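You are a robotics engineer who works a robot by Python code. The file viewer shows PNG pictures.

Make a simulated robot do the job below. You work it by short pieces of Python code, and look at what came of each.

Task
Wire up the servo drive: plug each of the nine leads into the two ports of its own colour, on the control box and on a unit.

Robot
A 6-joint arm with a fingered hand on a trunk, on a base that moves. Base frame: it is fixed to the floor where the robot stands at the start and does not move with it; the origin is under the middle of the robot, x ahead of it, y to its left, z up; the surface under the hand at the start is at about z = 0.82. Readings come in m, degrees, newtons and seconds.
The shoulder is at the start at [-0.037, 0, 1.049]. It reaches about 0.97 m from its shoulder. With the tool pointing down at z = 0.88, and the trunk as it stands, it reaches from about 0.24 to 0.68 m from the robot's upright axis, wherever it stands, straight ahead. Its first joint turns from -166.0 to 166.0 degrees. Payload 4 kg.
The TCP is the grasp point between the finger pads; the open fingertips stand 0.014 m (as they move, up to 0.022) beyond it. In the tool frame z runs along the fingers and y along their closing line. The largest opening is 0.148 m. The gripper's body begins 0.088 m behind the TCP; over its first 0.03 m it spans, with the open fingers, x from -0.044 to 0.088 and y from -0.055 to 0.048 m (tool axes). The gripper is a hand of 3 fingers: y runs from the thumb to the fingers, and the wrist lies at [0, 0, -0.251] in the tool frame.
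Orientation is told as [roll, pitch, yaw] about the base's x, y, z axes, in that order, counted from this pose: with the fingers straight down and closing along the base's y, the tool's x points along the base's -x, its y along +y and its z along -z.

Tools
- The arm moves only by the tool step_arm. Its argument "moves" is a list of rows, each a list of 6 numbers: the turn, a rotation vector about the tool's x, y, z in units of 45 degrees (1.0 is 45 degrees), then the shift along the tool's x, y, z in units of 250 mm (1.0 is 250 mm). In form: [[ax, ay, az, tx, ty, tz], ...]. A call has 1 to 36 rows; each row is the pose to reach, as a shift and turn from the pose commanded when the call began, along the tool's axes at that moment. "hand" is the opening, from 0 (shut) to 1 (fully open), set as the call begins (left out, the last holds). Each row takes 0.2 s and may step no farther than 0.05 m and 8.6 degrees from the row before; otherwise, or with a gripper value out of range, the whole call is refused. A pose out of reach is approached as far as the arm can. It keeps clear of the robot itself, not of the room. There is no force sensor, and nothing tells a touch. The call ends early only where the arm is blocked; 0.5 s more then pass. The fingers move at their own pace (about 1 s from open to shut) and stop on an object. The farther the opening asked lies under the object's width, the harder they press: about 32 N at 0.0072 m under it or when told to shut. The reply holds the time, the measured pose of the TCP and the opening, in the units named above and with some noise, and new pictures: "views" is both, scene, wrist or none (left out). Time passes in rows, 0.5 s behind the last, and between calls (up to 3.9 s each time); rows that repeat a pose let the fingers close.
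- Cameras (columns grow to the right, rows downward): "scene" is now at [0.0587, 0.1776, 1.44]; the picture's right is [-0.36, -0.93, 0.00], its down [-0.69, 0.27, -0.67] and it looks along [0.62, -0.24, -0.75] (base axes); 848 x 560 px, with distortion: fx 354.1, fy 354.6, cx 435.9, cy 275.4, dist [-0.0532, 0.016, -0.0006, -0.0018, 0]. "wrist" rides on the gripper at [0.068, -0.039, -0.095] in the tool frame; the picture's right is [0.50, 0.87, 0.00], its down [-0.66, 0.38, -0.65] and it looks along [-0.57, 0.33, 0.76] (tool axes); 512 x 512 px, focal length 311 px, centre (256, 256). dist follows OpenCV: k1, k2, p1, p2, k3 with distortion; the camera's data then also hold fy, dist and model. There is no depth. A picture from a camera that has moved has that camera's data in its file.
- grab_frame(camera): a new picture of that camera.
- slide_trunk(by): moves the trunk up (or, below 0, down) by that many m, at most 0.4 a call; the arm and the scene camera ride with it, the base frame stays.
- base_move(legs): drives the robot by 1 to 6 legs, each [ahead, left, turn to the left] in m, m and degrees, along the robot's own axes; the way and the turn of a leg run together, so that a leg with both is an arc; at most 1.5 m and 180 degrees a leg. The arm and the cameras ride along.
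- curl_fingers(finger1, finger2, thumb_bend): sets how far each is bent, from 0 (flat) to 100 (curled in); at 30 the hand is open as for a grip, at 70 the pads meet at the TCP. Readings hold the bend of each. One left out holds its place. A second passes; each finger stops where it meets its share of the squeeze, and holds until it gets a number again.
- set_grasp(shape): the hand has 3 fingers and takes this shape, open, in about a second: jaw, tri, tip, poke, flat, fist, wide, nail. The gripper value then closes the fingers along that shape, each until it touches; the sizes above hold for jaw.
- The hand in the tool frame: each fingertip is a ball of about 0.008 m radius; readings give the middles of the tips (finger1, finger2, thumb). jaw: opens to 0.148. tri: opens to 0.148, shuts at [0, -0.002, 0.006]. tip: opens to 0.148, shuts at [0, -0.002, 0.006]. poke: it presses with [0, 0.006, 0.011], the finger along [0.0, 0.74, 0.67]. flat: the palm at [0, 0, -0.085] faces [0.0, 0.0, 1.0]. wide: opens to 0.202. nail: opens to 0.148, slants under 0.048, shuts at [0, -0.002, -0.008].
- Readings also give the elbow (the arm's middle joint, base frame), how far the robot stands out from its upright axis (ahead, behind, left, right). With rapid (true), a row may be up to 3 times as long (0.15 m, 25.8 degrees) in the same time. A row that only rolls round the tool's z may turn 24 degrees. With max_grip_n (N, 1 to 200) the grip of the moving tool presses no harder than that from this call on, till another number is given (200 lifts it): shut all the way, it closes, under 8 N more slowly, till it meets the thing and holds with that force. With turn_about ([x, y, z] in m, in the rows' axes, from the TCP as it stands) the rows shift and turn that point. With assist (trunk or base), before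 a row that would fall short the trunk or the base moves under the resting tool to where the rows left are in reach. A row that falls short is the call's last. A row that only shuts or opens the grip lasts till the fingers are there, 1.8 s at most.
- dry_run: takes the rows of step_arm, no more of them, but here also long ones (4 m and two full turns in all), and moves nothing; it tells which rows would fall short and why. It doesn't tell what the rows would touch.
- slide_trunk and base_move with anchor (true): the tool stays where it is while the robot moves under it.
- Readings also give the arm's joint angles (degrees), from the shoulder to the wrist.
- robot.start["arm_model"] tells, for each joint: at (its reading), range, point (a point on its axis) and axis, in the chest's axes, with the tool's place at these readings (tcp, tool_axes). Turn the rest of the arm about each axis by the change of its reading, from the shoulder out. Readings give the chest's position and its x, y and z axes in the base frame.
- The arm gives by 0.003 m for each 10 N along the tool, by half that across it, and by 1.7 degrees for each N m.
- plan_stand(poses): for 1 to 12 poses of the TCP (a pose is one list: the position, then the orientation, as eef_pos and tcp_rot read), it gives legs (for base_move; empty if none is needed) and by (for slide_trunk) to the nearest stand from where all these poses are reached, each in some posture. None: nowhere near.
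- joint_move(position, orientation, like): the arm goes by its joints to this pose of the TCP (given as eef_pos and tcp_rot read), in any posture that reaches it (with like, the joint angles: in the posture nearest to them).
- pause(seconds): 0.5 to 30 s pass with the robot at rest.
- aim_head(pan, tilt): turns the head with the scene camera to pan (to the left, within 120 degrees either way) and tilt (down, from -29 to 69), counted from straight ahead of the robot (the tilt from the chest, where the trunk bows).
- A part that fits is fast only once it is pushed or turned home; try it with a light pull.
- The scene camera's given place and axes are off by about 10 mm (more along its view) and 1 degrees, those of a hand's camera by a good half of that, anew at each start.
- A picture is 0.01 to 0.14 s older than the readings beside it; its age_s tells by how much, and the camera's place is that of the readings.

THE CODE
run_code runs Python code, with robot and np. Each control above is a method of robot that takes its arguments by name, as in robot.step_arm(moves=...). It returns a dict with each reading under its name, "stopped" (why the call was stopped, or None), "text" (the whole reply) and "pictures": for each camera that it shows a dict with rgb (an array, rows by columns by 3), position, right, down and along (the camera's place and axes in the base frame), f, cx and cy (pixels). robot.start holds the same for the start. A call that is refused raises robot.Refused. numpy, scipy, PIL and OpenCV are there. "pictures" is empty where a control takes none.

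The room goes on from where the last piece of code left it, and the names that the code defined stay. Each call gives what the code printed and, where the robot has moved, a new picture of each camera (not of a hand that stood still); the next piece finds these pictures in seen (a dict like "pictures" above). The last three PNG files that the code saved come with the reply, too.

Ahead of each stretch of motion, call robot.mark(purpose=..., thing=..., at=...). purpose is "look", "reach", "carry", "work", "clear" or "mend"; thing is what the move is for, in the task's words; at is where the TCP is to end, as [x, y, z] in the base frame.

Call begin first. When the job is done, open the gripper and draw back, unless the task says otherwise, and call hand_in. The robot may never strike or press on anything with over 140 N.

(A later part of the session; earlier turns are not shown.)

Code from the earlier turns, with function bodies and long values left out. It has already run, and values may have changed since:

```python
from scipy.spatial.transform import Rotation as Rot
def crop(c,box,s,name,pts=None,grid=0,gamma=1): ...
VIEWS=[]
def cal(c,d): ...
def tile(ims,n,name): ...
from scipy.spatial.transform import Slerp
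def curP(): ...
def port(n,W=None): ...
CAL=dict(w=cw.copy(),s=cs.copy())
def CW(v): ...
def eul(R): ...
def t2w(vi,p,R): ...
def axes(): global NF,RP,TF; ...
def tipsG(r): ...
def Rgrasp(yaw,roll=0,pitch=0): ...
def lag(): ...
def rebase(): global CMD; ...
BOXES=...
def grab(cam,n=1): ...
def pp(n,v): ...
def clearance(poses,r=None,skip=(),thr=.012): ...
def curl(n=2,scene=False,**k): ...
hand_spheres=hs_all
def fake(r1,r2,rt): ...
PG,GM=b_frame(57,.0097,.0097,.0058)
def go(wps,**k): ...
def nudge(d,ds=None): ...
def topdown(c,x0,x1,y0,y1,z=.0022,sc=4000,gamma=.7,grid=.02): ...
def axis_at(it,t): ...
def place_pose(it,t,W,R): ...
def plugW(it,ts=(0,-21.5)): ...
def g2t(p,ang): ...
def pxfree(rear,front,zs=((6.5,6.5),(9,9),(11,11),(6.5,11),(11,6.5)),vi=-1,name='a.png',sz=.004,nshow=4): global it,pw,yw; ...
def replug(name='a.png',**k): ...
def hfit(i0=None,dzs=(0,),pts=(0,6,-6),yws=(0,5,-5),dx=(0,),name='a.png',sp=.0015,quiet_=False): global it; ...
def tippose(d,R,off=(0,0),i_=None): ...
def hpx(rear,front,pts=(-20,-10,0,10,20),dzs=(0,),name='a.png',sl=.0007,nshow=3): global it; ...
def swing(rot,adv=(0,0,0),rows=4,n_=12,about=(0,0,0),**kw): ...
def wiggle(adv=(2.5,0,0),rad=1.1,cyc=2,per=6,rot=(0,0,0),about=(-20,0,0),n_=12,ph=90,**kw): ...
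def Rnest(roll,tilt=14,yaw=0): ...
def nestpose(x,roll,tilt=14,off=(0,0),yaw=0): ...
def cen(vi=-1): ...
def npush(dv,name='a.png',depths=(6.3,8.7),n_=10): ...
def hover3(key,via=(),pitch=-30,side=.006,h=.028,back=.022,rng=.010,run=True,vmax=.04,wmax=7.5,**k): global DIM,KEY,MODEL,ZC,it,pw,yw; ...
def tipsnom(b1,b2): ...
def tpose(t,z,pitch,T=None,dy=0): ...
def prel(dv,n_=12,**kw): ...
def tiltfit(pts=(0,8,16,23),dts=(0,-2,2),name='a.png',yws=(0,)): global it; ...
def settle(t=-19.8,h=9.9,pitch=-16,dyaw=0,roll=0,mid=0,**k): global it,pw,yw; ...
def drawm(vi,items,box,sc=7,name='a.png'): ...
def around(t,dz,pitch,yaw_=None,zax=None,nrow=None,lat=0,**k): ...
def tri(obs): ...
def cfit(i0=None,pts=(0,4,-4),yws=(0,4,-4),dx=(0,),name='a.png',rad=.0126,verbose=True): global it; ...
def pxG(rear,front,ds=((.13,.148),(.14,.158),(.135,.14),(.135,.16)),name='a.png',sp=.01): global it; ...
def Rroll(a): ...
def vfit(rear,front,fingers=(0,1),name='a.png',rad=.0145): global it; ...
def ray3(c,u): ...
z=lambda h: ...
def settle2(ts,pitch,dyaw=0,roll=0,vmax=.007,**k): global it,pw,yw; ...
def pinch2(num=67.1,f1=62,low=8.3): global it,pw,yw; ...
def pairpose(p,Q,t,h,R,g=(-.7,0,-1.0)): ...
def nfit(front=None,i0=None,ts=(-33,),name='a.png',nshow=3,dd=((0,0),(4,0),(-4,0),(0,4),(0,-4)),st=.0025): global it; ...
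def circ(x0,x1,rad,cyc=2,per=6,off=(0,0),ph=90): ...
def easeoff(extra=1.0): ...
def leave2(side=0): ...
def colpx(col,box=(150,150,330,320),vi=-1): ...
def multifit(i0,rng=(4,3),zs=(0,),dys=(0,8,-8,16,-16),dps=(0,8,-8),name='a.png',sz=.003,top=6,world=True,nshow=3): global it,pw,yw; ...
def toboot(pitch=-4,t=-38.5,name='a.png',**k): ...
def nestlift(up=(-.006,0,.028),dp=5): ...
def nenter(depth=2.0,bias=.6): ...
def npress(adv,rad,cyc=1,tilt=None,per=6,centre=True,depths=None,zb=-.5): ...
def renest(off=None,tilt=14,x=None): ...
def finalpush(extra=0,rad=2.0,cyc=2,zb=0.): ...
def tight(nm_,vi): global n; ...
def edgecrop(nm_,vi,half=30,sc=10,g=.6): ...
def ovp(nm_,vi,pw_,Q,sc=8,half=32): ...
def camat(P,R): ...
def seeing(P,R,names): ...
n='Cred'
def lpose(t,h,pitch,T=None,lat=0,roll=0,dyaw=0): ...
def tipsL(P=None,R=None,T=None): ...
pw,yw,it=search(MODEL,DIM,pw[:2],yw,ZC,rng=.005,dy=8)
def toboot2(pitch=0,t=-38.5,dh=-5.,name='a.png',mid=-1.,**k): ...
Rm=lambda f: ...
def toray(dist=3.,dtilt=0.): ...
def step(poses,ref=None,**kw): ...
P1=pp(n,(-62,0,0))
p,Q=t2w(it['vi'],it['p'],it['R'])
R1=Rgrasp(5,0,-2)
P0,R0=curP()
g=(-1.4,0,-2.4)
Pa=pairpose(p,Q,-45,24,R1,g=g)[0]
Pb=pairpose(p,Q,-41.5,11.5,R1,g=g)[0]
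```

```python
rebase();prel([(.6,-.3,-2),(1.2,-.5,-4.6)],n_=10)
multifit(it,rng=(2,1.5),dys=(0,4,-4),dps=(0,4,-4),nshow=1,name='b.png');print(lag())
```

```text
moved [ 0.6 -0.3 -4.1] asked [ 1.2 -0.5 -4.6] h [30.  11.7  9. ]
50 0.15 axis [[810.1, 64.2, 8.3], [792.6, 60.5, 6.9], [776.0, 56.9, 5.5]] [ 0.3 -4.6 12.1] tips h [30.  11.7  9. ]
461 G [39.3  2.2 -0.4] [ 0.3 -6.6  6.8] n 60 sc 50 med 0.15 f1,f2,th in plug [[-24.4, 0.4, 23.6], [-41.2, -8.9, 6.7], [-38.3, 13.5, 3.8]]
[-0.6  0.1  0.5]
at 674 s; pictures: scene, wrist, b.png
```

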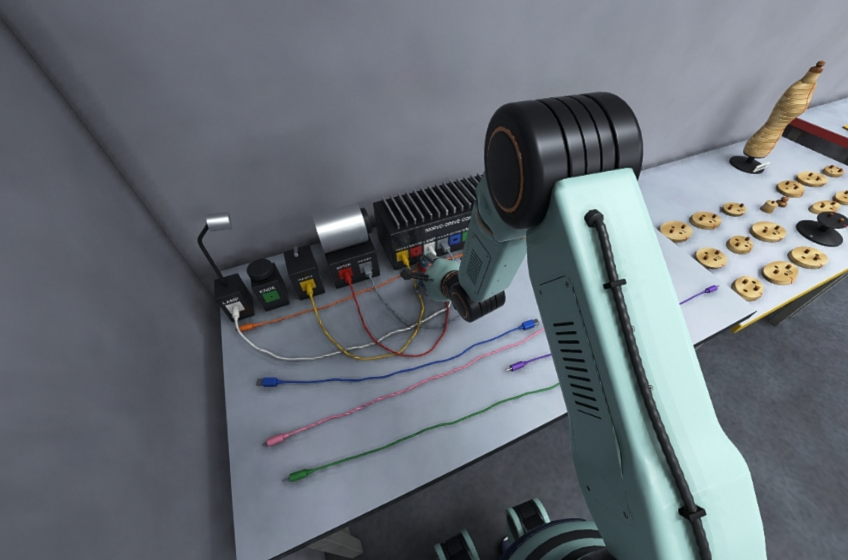

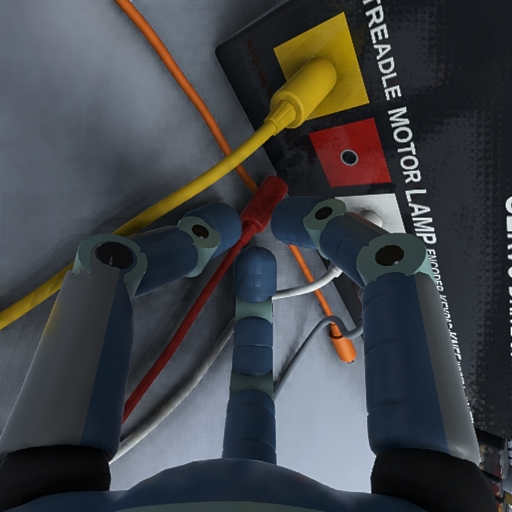

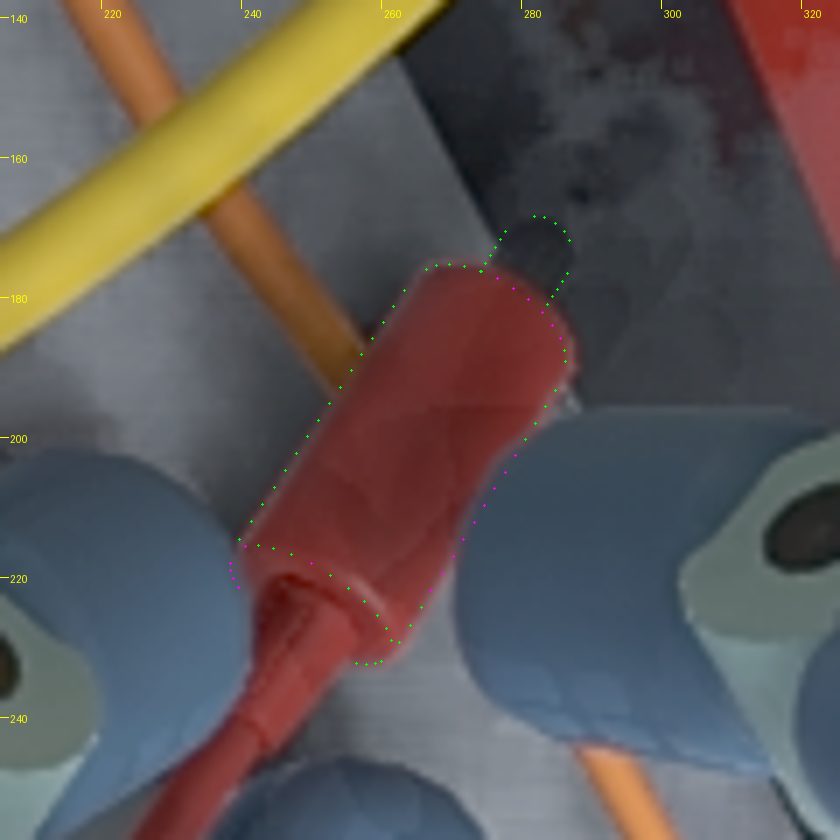

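```python
rebase();prel([(0,0,2),(0,0,3)],n_=1)
curl(finger1=62,finger2=64.8,thumb_bend=64.8)
p,Q=t2w(it['vi'],it['p'],it['R']);u=p-CW(VIEWS[-1])['position'];u/=np.linalg.norm(u);p=p-u*.002
R1=Rgrasp(7,0,-6);rebase();g=(-2.5,0,-3.4)
robot.mark(purpose='reach',thing='red lead plug',at=[float(x) for x in pairpose(p,Q,-20.5,10.5,R1,g=g)[0]])
go([pairpose(p,Q,-28,12,R1,g=g),pairpose(p,Q,-21,10,R1,g=g)],vmax=.007,n=10,scene=False,usecmd=False)
multifit(it,rng=(2,1.5),zs=(0,1.5),dys=(0,4,-4),dps=(0,4,-4),nshow=3)
```

```text
moved [-0.1 -0.6  1.6] asked [0 0 3] h [31.6 11.4  9.7]
locate 463 {'Cyellow': 27, 'Cred': 31, 'Cwhite': 10} [ 0.33  0.14 -0.31] [-0.    0.04 -0.04] 0.1
bend [62.0, 66.0, 65.0] tips [[15.8, -0.1, 22.8], [-1.3, -16.2, -1.0], [-2.3, 16.8, -3.7]] lag [ 0.3 -0.3 -0.6]
clearance mm: {'unit': (3.2, 'f1tip', 5), 'table': (1.4, 'thtip', 0)}
6 rows; q min [  5.  40. 111. -19. -41.  65.] max [  5.  41. 116. -14. -32.  69.] err 0.0
locate 464 {'Cyellow': 27, 'Cred': 10} [ 0.22  0.38 -0.5 ] [ 0.01 -0.01  0.01] 0.03
miss mm [-1.4 -0.4 -0.3] deg [-0.  0.  0.] lag [-1.4 -0.4 -0.3] bend [62.0, 64.0, 64.0] tips [[15.8, -0.1, 22.8], [-2.8, -15.8, -3.6], [-2.3, 16.8, -3.7]]
55 0.24 axis [[808.9, 65.3, 9.8], [791.2, 61.8, 9.8], [774.5, 58.5, 9.9]] [ 0.7  0.2 11.3] tips h [33.8  9.5  9.3]
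55 0.24 axis [[808.9, 65.3, 9.7], [791.2, 61.8, 9.8], [774.6, 58.5, 9.9]] [ 0.3  0.2 11.3] tips h [33.8  9.5  9.3]
53 0.24 axis [[809.0, 65.2, 9.5], [791.5, 60.9, 8.6], [775.0, 56.9, 7.7]] [ 0.2 -2.9 13.7] tips h [33.8  9.5  9.3]
464 G [19.7  2.4 -0.9] [ 0.2 -5.8  4.3] n 68 sc 55 med 0.24 f1,f2,th in plug [[-1.6, -2.1, 24.0], [-23.9, -16.5, -0.2], [-21.0, 16.0, -0.7]]
at 678 s; pictures: scene, wrist, a.png
```

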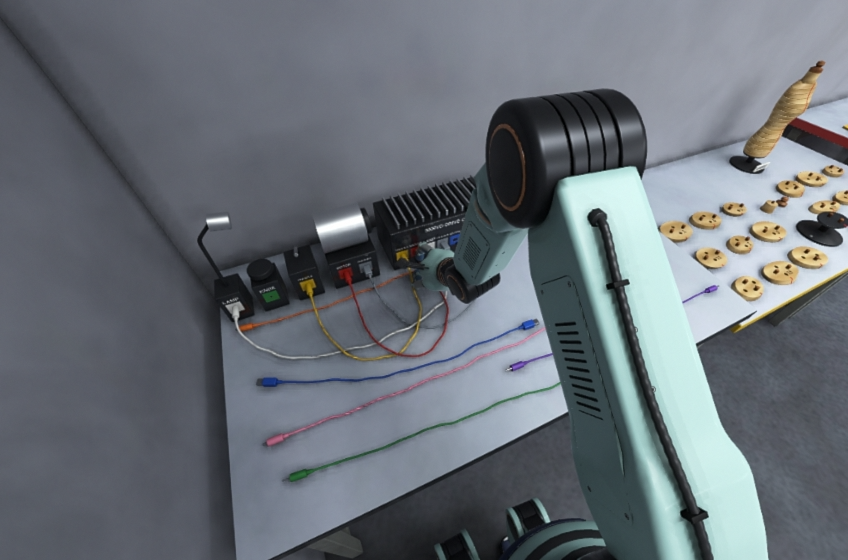

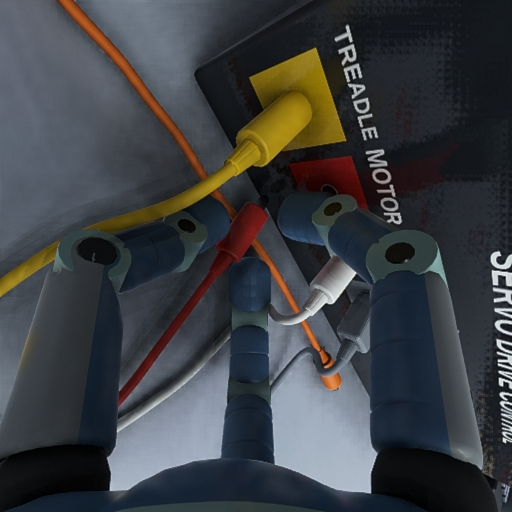

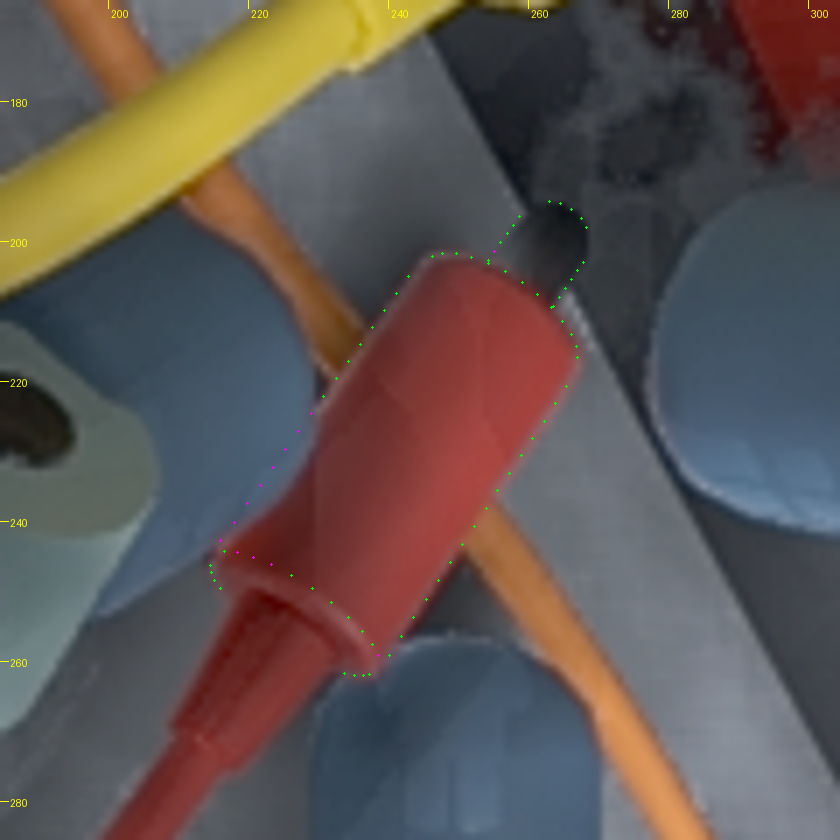

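```python
tile([topdown(CW(VIEWS[i]),.765,.83,.04,.13,z=.0021,sc=8000,grid=.01) for i in (460,464)],2,'a.png');print(port('Cred'),BOXES)
```

```text
[0.8201 0.0674 0.8661] [((0, 0.455, 0), (0.12, 0.505, 0.083)), ((0, 0.383, 0), (0.12, 0.433, 0.083)), ((0, 0.298, 0), (0.12, 0.357, 0.087)), ((0, 0.164, 0), (0.12, 0.272, 0.083)), ((0, -0.2, 0), (0.12, 0.128, 0.116)), ((0, -0.317, 0), (0.12, -0.237, 0.087)), ((0, -0.4, 0), (0.12, -0.345, 0.083)), ((0, -0.485, 0), (0.12, -0.43, 0.083)), ((0, -0.573, 0), (0.12, -0.515, 0.085)), ((0.004, 0.383, 0), (0.06, 0.433, 0.115)), ((0.005, 0.32, 0), (0.05, 0.335, 0.135)), ((0.005, -0.18, 0), (0.15, 0.115, 0.137)), ((0.006, -0.398, 0), (0.06, -0.347, 0.112)), ((0.008, -0.48, 0), (0.06, -0.435, 0.17)), ((0.015, -0.56, 0), (0.05, -0.53, 0.115)), ((0.012, 0.4, 0.215), (0.06, 0.46, 0.265)), ((0.03, 0.46, 0), (0.045, 0.485, 0.24))]
at 678 s; pictures: a.png
```

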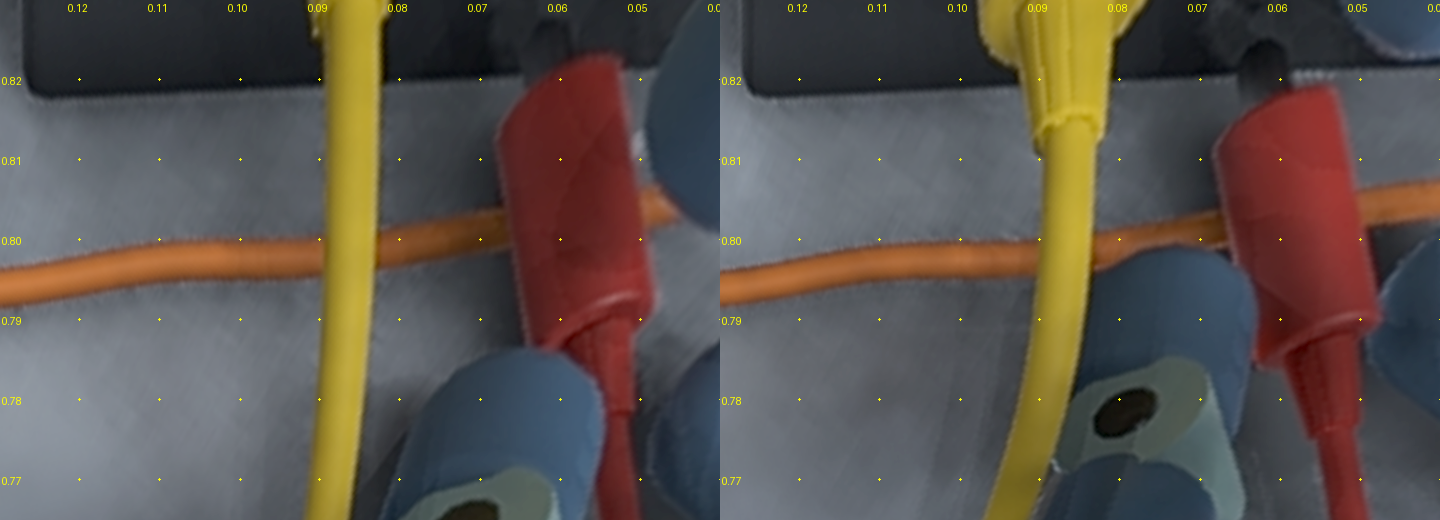

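```python
topdown(cal(grab('scene',12),CAL['s']),.54,.80,-.08,.26,sc=3400).save('a.png')
topdown(CW(VIEWS[-1]),.60,.78,-.06,.12,sc=4500).save('b.png')
```

```text
at 678 s; pictures: a.png, b.png
```

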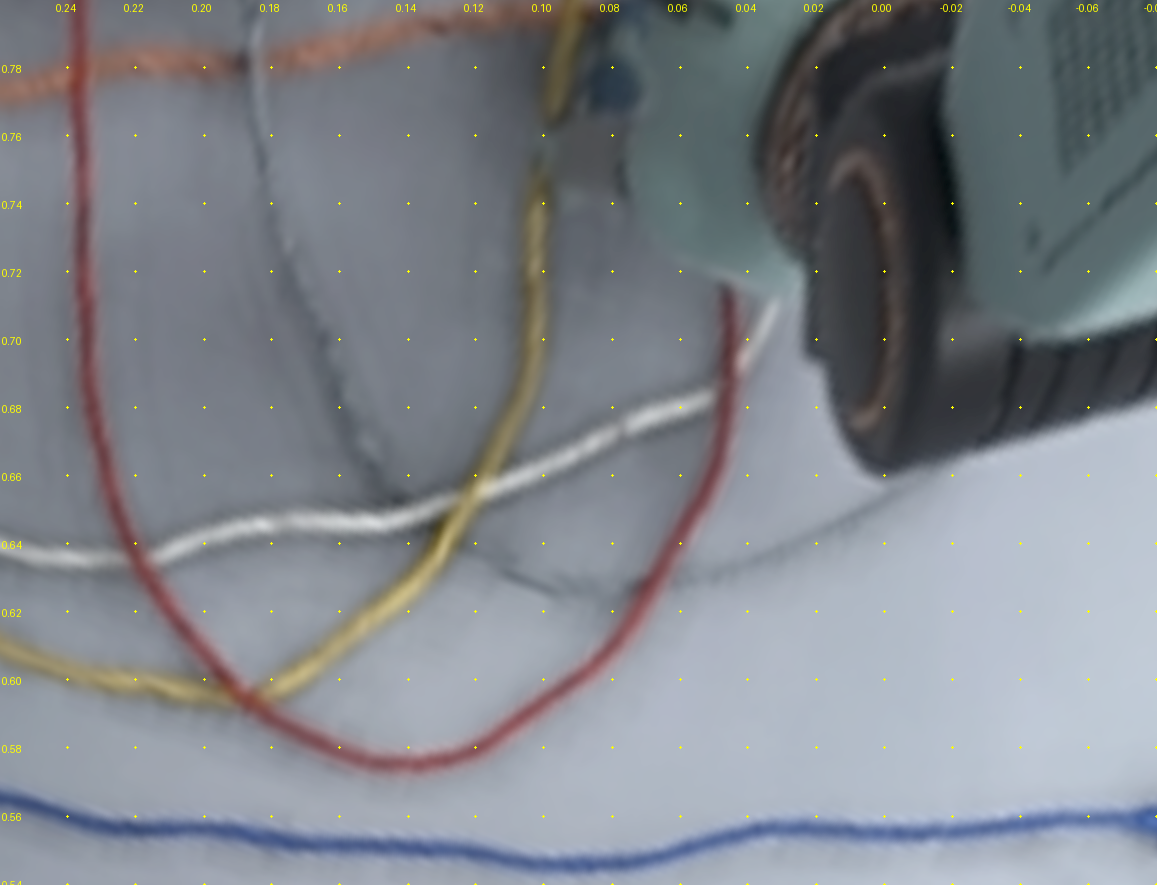

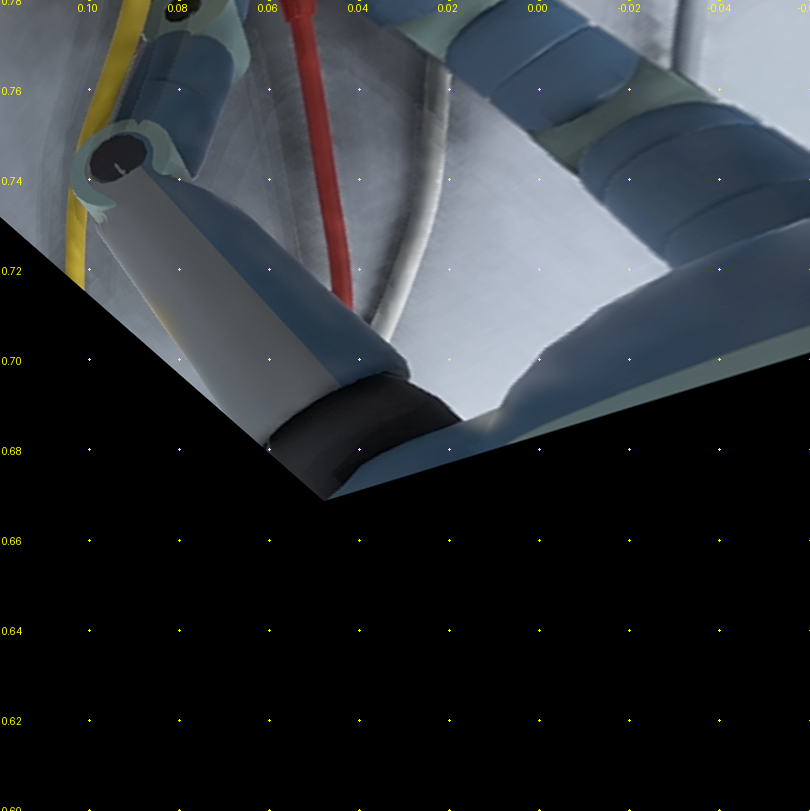

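```python
curl(finger1=62,finger2=67.3,thumb_bend=67.3,n=8)
multifit(it,rng=(2,1.5),zs=(0,1.5),dys=(0,4,-4),dps=(0,4,-4),nshow=2);itT=it
```

```text
locate 465 {'Cyellow': 27, 'Cred': 15} [ 0.08  0.28 -0.59] [ 0.01 -0.01  0.01] 0.05
bend [62.0, 67.0, 67.0] tips [[15.8, -0.1, 22.8], [-0.2, -13.0, -0.9], [-1.1, 10.9, -0.8]] lag [-1.3 -0.6 -0.8]
41 0.18 axis [[811.3, 62.7, 10.1], [793.8, 58.6, 9.9], [777.3, 54.7, 9.6]] [ 0.6 -0.8 13.2] tips h [33.4 11.4 11.6]
41 0.18 axis [[811.3, 62.7, 10.1], [793.8, 58.6, 9.9], [777.2, 54.7, 9.7]] [ 0.6 -0.7 13.2] tips h [33.4 11.4 11.6]
465 G [21.6 -0.3  0. ] [-0.1 -6.7  6.3] n 51 sc 41 med 0.18 f1,f2,th in plug [[-3.1, 0.8, 23.3], [-23.0, -10.3, 1.8], [-21.3, 13.6, 1.7]]
at 679 s; pictures: scene, wrist, a.png
```

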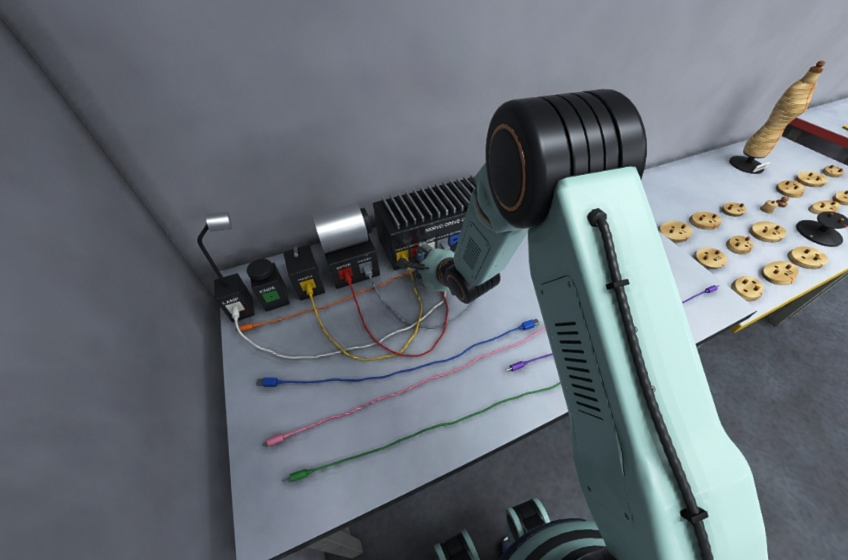

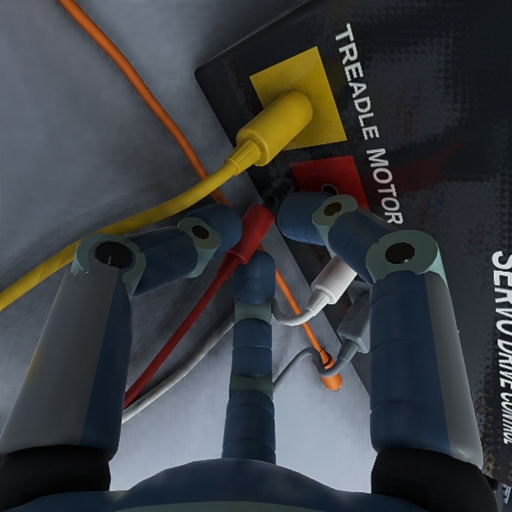

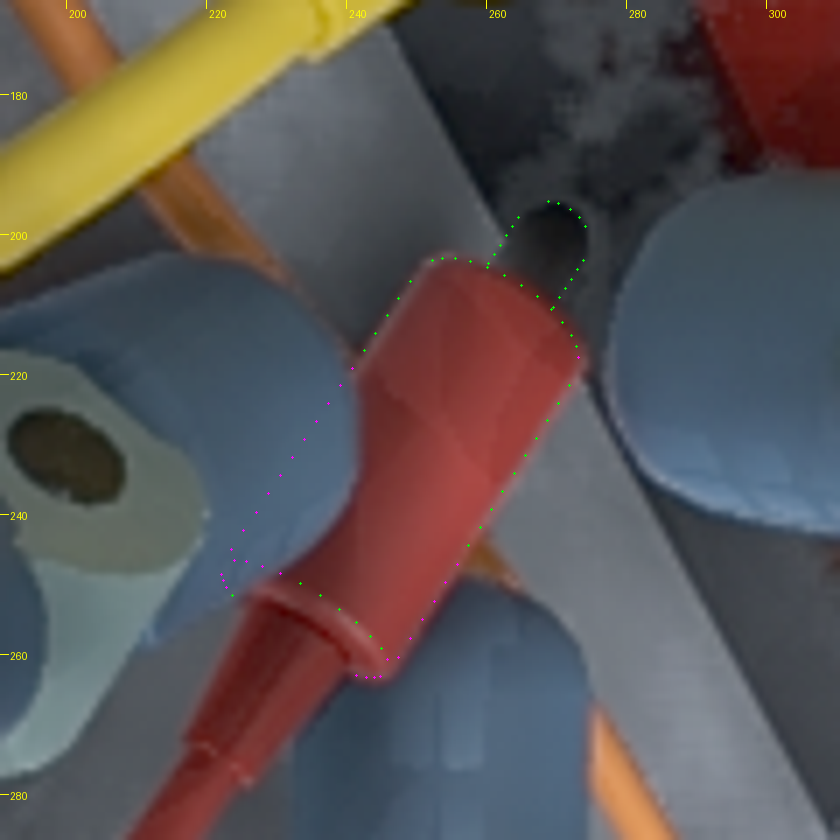

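```python
rebase();P0,R0=curP()
X=np.array([.677,.066,.821+.0145]);R1=Rgrasp(12,0,-8);P1,_=place_pose(itT,-18,X,R1)
W=[(P0+[-.004,0,.005],R0),(P0+(P1-P0)*.25+[0,0,.014],R0),(P1+[.004,0,.010],R1),(P1+[-.004,0,.004],R1),(P1,R1)]
robot.mark(purpose='carry',thing='red lead plug',at=[float(x) for x in P1])
go(W,vmax=.014,wmax=5,n=10,scene=False,usecmd=False)
hfit(itT);plugW(it,(0,-18,-35))
topdown(CW(VIEWS[-1]),.63,.73,.01,.13,z=.0022,sc=7000,grid=.01).save('b.png')
```

```text
clearance mm: {'unit': (6.2, 'f1tip', 0), 'table': (6.0, 'f2tip', 0), 'Cwhite': (11.7, 'f2dip', 1)}
12 rows; q min [  5.  32. 112. -24. -44.  65.] max [  8.  40. 132. -19. -33.  69.] err 0.0
locate 466 {'Cyellow': 30, 'Cred': 31} [ 0.29 -0.07  0.3 ] [ 0.01 -0.    0.03] 0.09
miss mm [ 0.6 -0.1 -0.4] deg [ 0.1 -0.1 -0.1] lag [ 0.6 -0.1 -0.4] bend [62.0, 68.0, 66.0] tips [[15.8, -0.1, 22.8], [-0.6, -13.0, 0.8], [-1.9, 11.6, -1.4]]
[31, 46, 15, 46, 44, 19, 17, 26, 12]
466 G [21.6  1.8  0.8] [-0.6 -7.9 10.2] n 52 sc 46 med 0.11 f1,f2,th in plug [[-2.9, -1.0, 22.6], [-24.2, -10.6, 3.3], [-21.5, 13.8, 0.9]]
tip vs Cred (in, left, up) mm [-117.19   14.89  -30.49] angles [ 0.9 -0.2 19.4]
axis [[694.3, 73.6, 14.6], [677.6, 66.8, 14.5], [661.9, 60.4, 14.4]] [ 0.9 -0.2 22.1] tips h [37.2 17.6 15.6]
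at 681 s; pictures: scene, wrist, a.png, b.png
```

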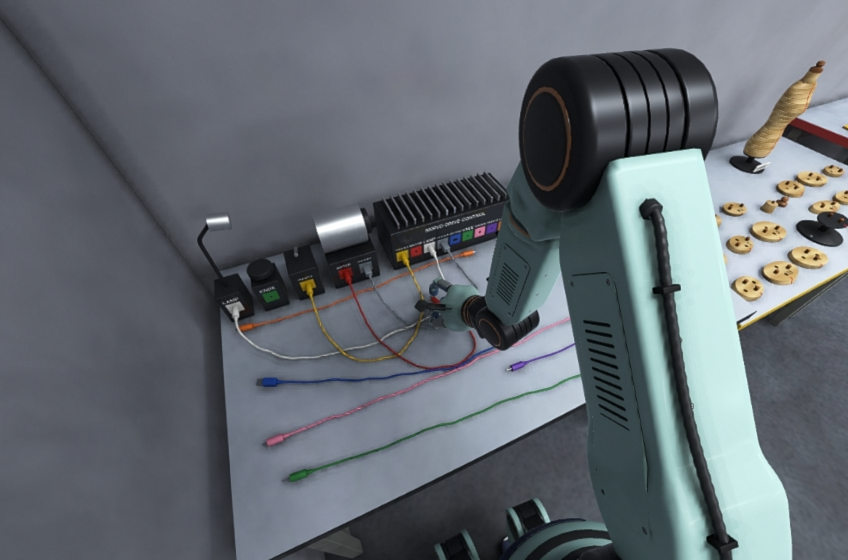

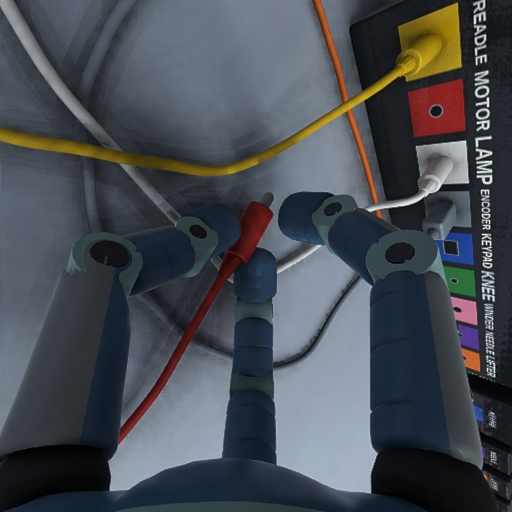

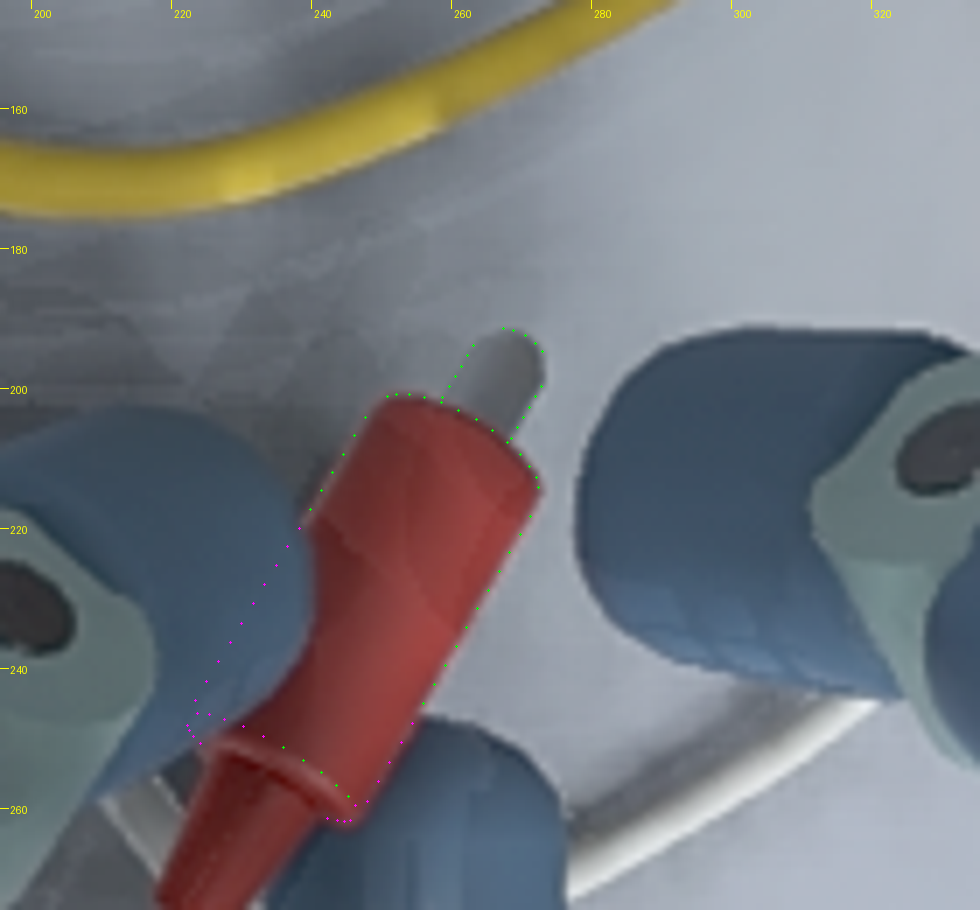

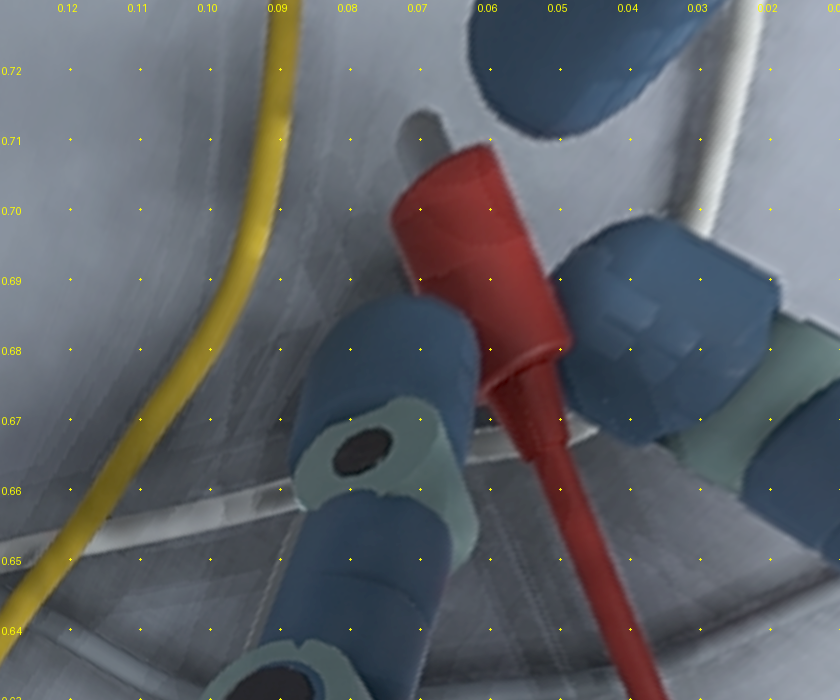

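```python
yw=0;rebase();prel([(-5,0,0),(-11,0,-.5),(-12.3,0,-2.8)],n_=2)
curl(finger1=63,finger2=65,thumb_bend=65,n=10)
multifit(dict(it,vi=len(VIEWS)-1),zs=(0,-1.5),world=False)
topdown(CW(VIEWS[-1]),.63,.73,.01,.13,z=.0022,sc=7000,grid=.01).save('b.png')
```

```text
moved [-11.7   0.9  -3.1] asked [-12.3   0.   -2.8] h [34.1 14.5 12.5]
locate 468 {'Cyellow': 25} [0.37 0.48 0.2 ] [ 0.02  0.01 -0.01] 0.06
bend [63.0, 64.0, 65.0] tips [[14.4, 0.5, 22.1], [-1.0, -17.8, -2.8], [-1.7, 16.3, -2.9]] lag [0.5 0.8 0.1]
54 0.23 axis [[676.9, 81.6, 9.8], [662.7, 70.7, 12.0], [649.4, 60.4, 14.1]] [ 0.7  7.2 37.7] tips h [34.  11.4 11.4]
36 0.2 axis [[677.9, 80.8, 9.5], [663.4, 70.3, 11.1], [649.7, 60.4, 12.6]] [ 0.7  5.1 35.9] tips h [34.  11.4 11.4]
33 0.29 axis [[677.6, 80.5, 9.6], [662.5, 71.0, 12.1], [648.3, 62.1, 14.4]] [ 1.1  7.9 32.1] tips h [34.  11.4 11.4]
468 G [17.9 10.1 -1.9] [-2.7  0.1 25.7] n 66 sc 54 med 0.23 f1,f2,th in plug [[-7.4, -8.3, 23.6], [-29.1, -16.9, -1.8], [-14.9, 14.1, -0.4]]
at 683 s; pictures: scene, wrist, a.png, b.png
```

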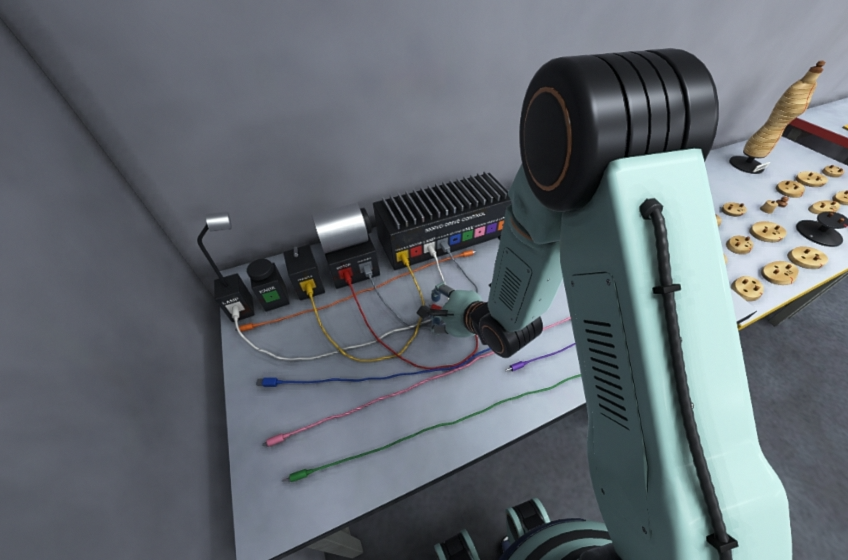

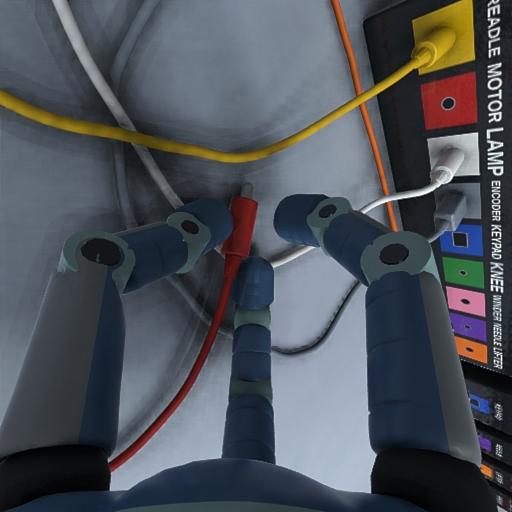

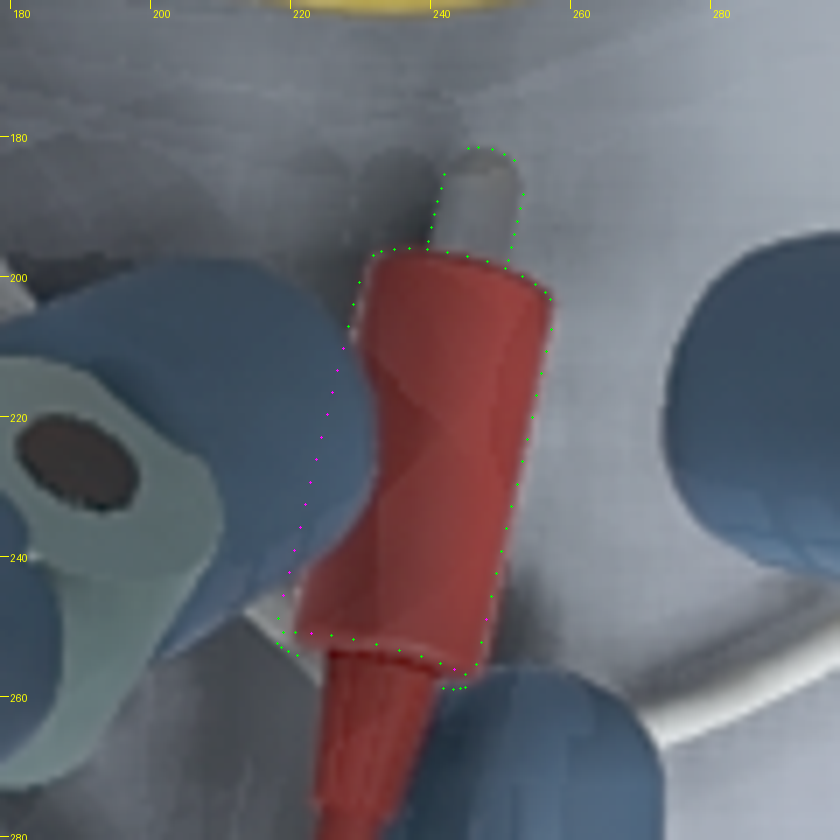

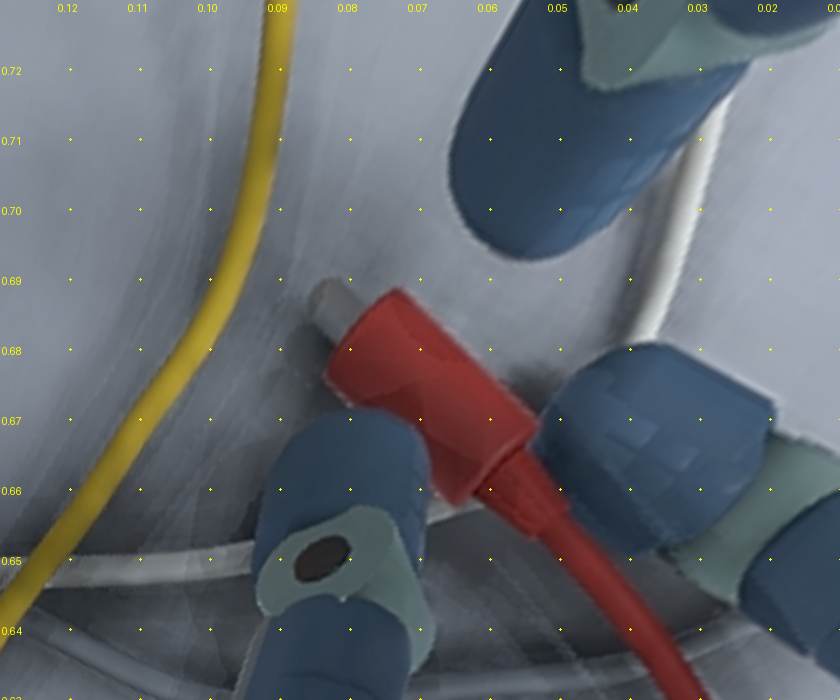

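```python
toboot2(-1,-41,-4.5,mid=1.5)
```

```text
clearance mm: {'table': (2.9, 'thtip', 6)}
7 rows; q min [  9.  34. 127. -65. -56.  64.] max [ 23.  39. 134. -25. -47.  68.] err 0.0
locate 469 {} [0. 0. 0.] [0. 0. 0.] None
miss mm [-0.1 -0.5  1.2] deg [-0.2  0.4  0.4] lag [-0.1 -0.5  1.2] bend [63.0, 65.0, 65.0] tips [[14.4, 0.5, 22.1], [-1.5, -16.6, -2.6], [-1.9, 13.8, -2.5]]
locate 470 {} [0. 0. 0.] [0. 0. 0.] None
bend [65.0, 67.0, 67.0] tips [[12.2, 1.0, 18.6], [-0.8, -12.1, -2.6], [-1.0, 11.1, -1.1]] lag [-0.1 -0.4  1.1]
23 0.25 axis [[674.7, 78.1, 13.0], [659.6, 68.4, 14.5], [645.4, 59.2, 15.9]] [ 0.1  4.7 32.8] tips h [33.3 12.3 13.9]
23 0.26 axis [[675.3, 78.4, 12.7], [660.3, 68.4, 14.0], [646.2, 59.1, 15.1]] [ 0.4  4.  33.5] tips h [33.3 12.3 13.9]
470 G [35.1 -1.4 -1.1] [ 0.2  3.2 -5.3] n 36 sc 23 med 0.25 f1,f2,th in plug [[-24.1, 0.3, 18.3], [-34.7, -14.0, -3.5], [-37.1, 9.1, -2.2]]
at 686 s; pictures: scene, wrist, a.png
```

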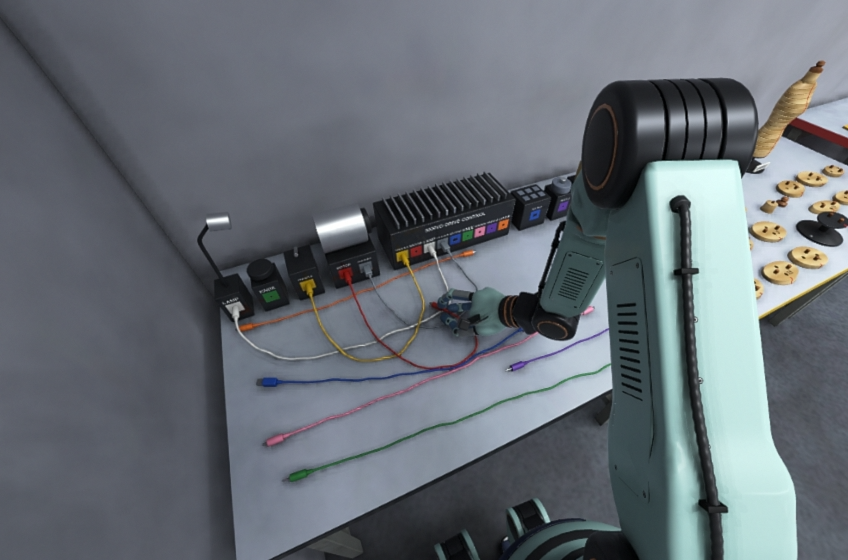

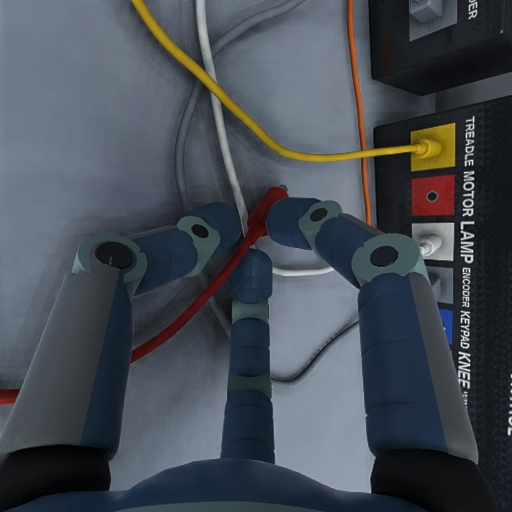

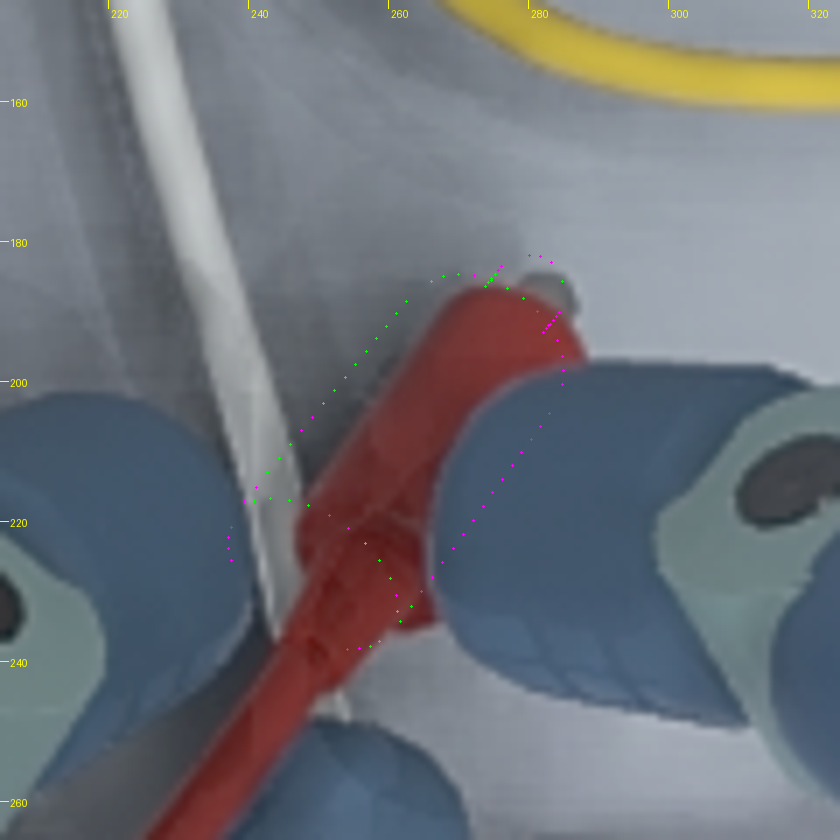

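```python
pxfree((258,226),(276.5,196),zs=((11,7),(13,8),(9,7),(11,11),(6.5,6.5),(15,10)))
topdown(CW(VIEWS[-1]),.61,.71,.01,.13,z=.0022,sc=7000,grid=.01).save('b.png')
```

```text
43 0.16 axis [[684.4, 77.5, 7.1], [662.6, 63.9, 11.6]] [-0.4 10.  31.9] tips h [33.3 12.3 13.9]
43 0.15 axis [[684.2, 77.4, 7.3], [662.4, 63.9, 11.8]] [-0.1 10.1 31.8] tips h [33.3 12.3 13.9]
43 0.16 axis [[683.7, 77.4, 7.6], [662.0, 64.0, 12.3]] [-0.1 10.3 31.7] tips h [33.3 12.3 13.9]
39 0.23 axis [[687.3, 78.1, 5.4], [666.6, 62.4, 5.3]] [-0.  -0.1 37.3] tips h [33.3 12.3 13.9]
470 G [42.5 -7.9 -6.8] [-0.3  8.6 -6.2] n 50 sc 43 med 0.16 f1,f2,th in plug [[-34.5, 5.5, 20.5], [-42.7, -8.8, -2.2], [-45.6, 14.2, -1.0]]
at 686 s; pictures: a.png, b.png
```

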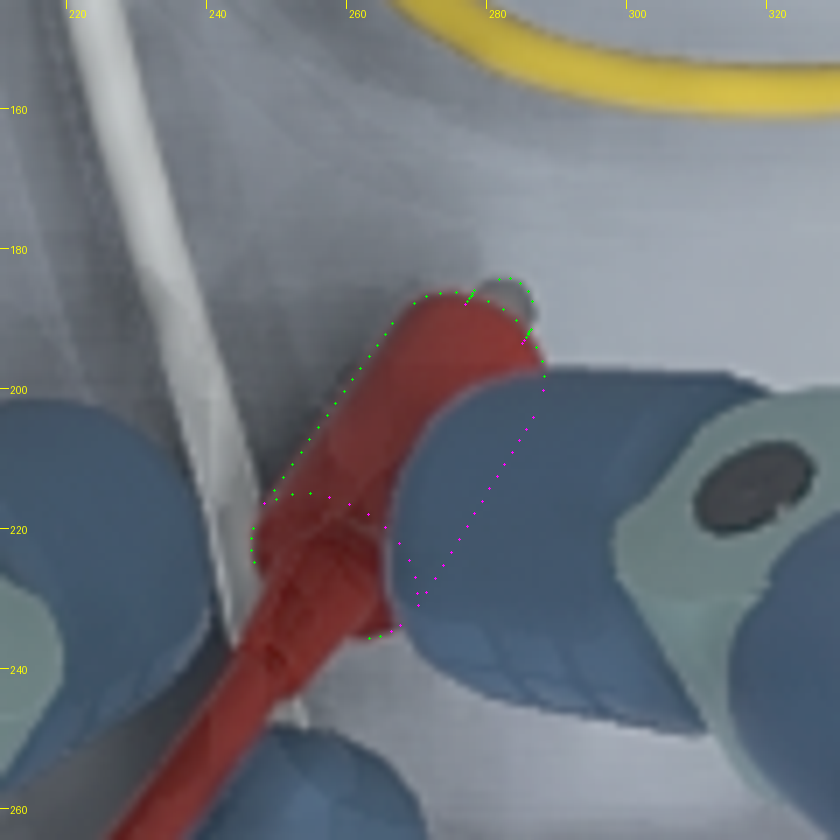

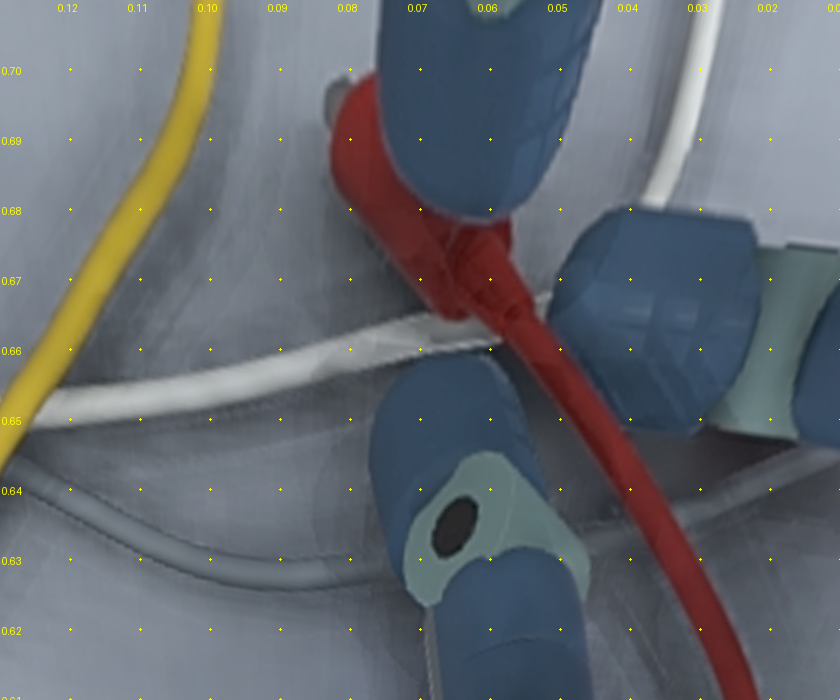

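```python
rebase();p,Q=t2w(it['vi'],it['p'],it['R']);R1=Rgrasp(34,0,-4);g=tipsG(VIEWS[-1]['r'])[1:].mean(0)
go([pairpose(p,Q,-39.8,9.6,R1,g=g)],vmax=.005,n=10,scene=False,usecmd=False)
multifit(it,rng=(2,1.5),dys=(0,4,-4),dps=(0,4,-4),nshow=2)
```

```text
clearance mm: {'table': (0.8, 'f2tip', 3)}
4 rows; q min [ 21.  38. 127. -65. -55.  69.] max [ 23.  39. 127. -60. -52.  69.] err 0.0
locate 471 {} [0. 0. 0.] [0. 0. 0.] None
miss mm [-0.5 -0.2 -1.1] deg [-0.1 -0.1 -0.3] lag [-0.5 -0.2 -1.1] bend [65.0, 67.0, 67.0] tips [[12.2, 1.0, 18.6], [-0.8, -12.1, -2.6], [-1.0, 11.1, -1.1]]
41 0.15 axis [[686.7, 74.8, 6.1], [671.3, 65.9, 9.4], [656.9, 57.5, 12.4]] [-0.7 10.3 30.2] tips h [28.   7.7  9.2]
40 0.11 axis [[686.3, 74.8, 6.4], [671.0, 65.8, 9.5], [656.6, 57.3, 12.4]] [-0.6  9.9 30.4] tips h [28.   7.7  9.2]
471 G [39.3 -5.2 -1.4] [-0.3  6.3 -3.5] n 49 sc 41 med 0.15 f1,f2,th in plug [[-29.4, 4.5, 16.9], [-39.2, -9.2, -5.6], [-41.0, 13.9, -4.1]]
at 688 s; pictures: scene, wrist, a.png
```

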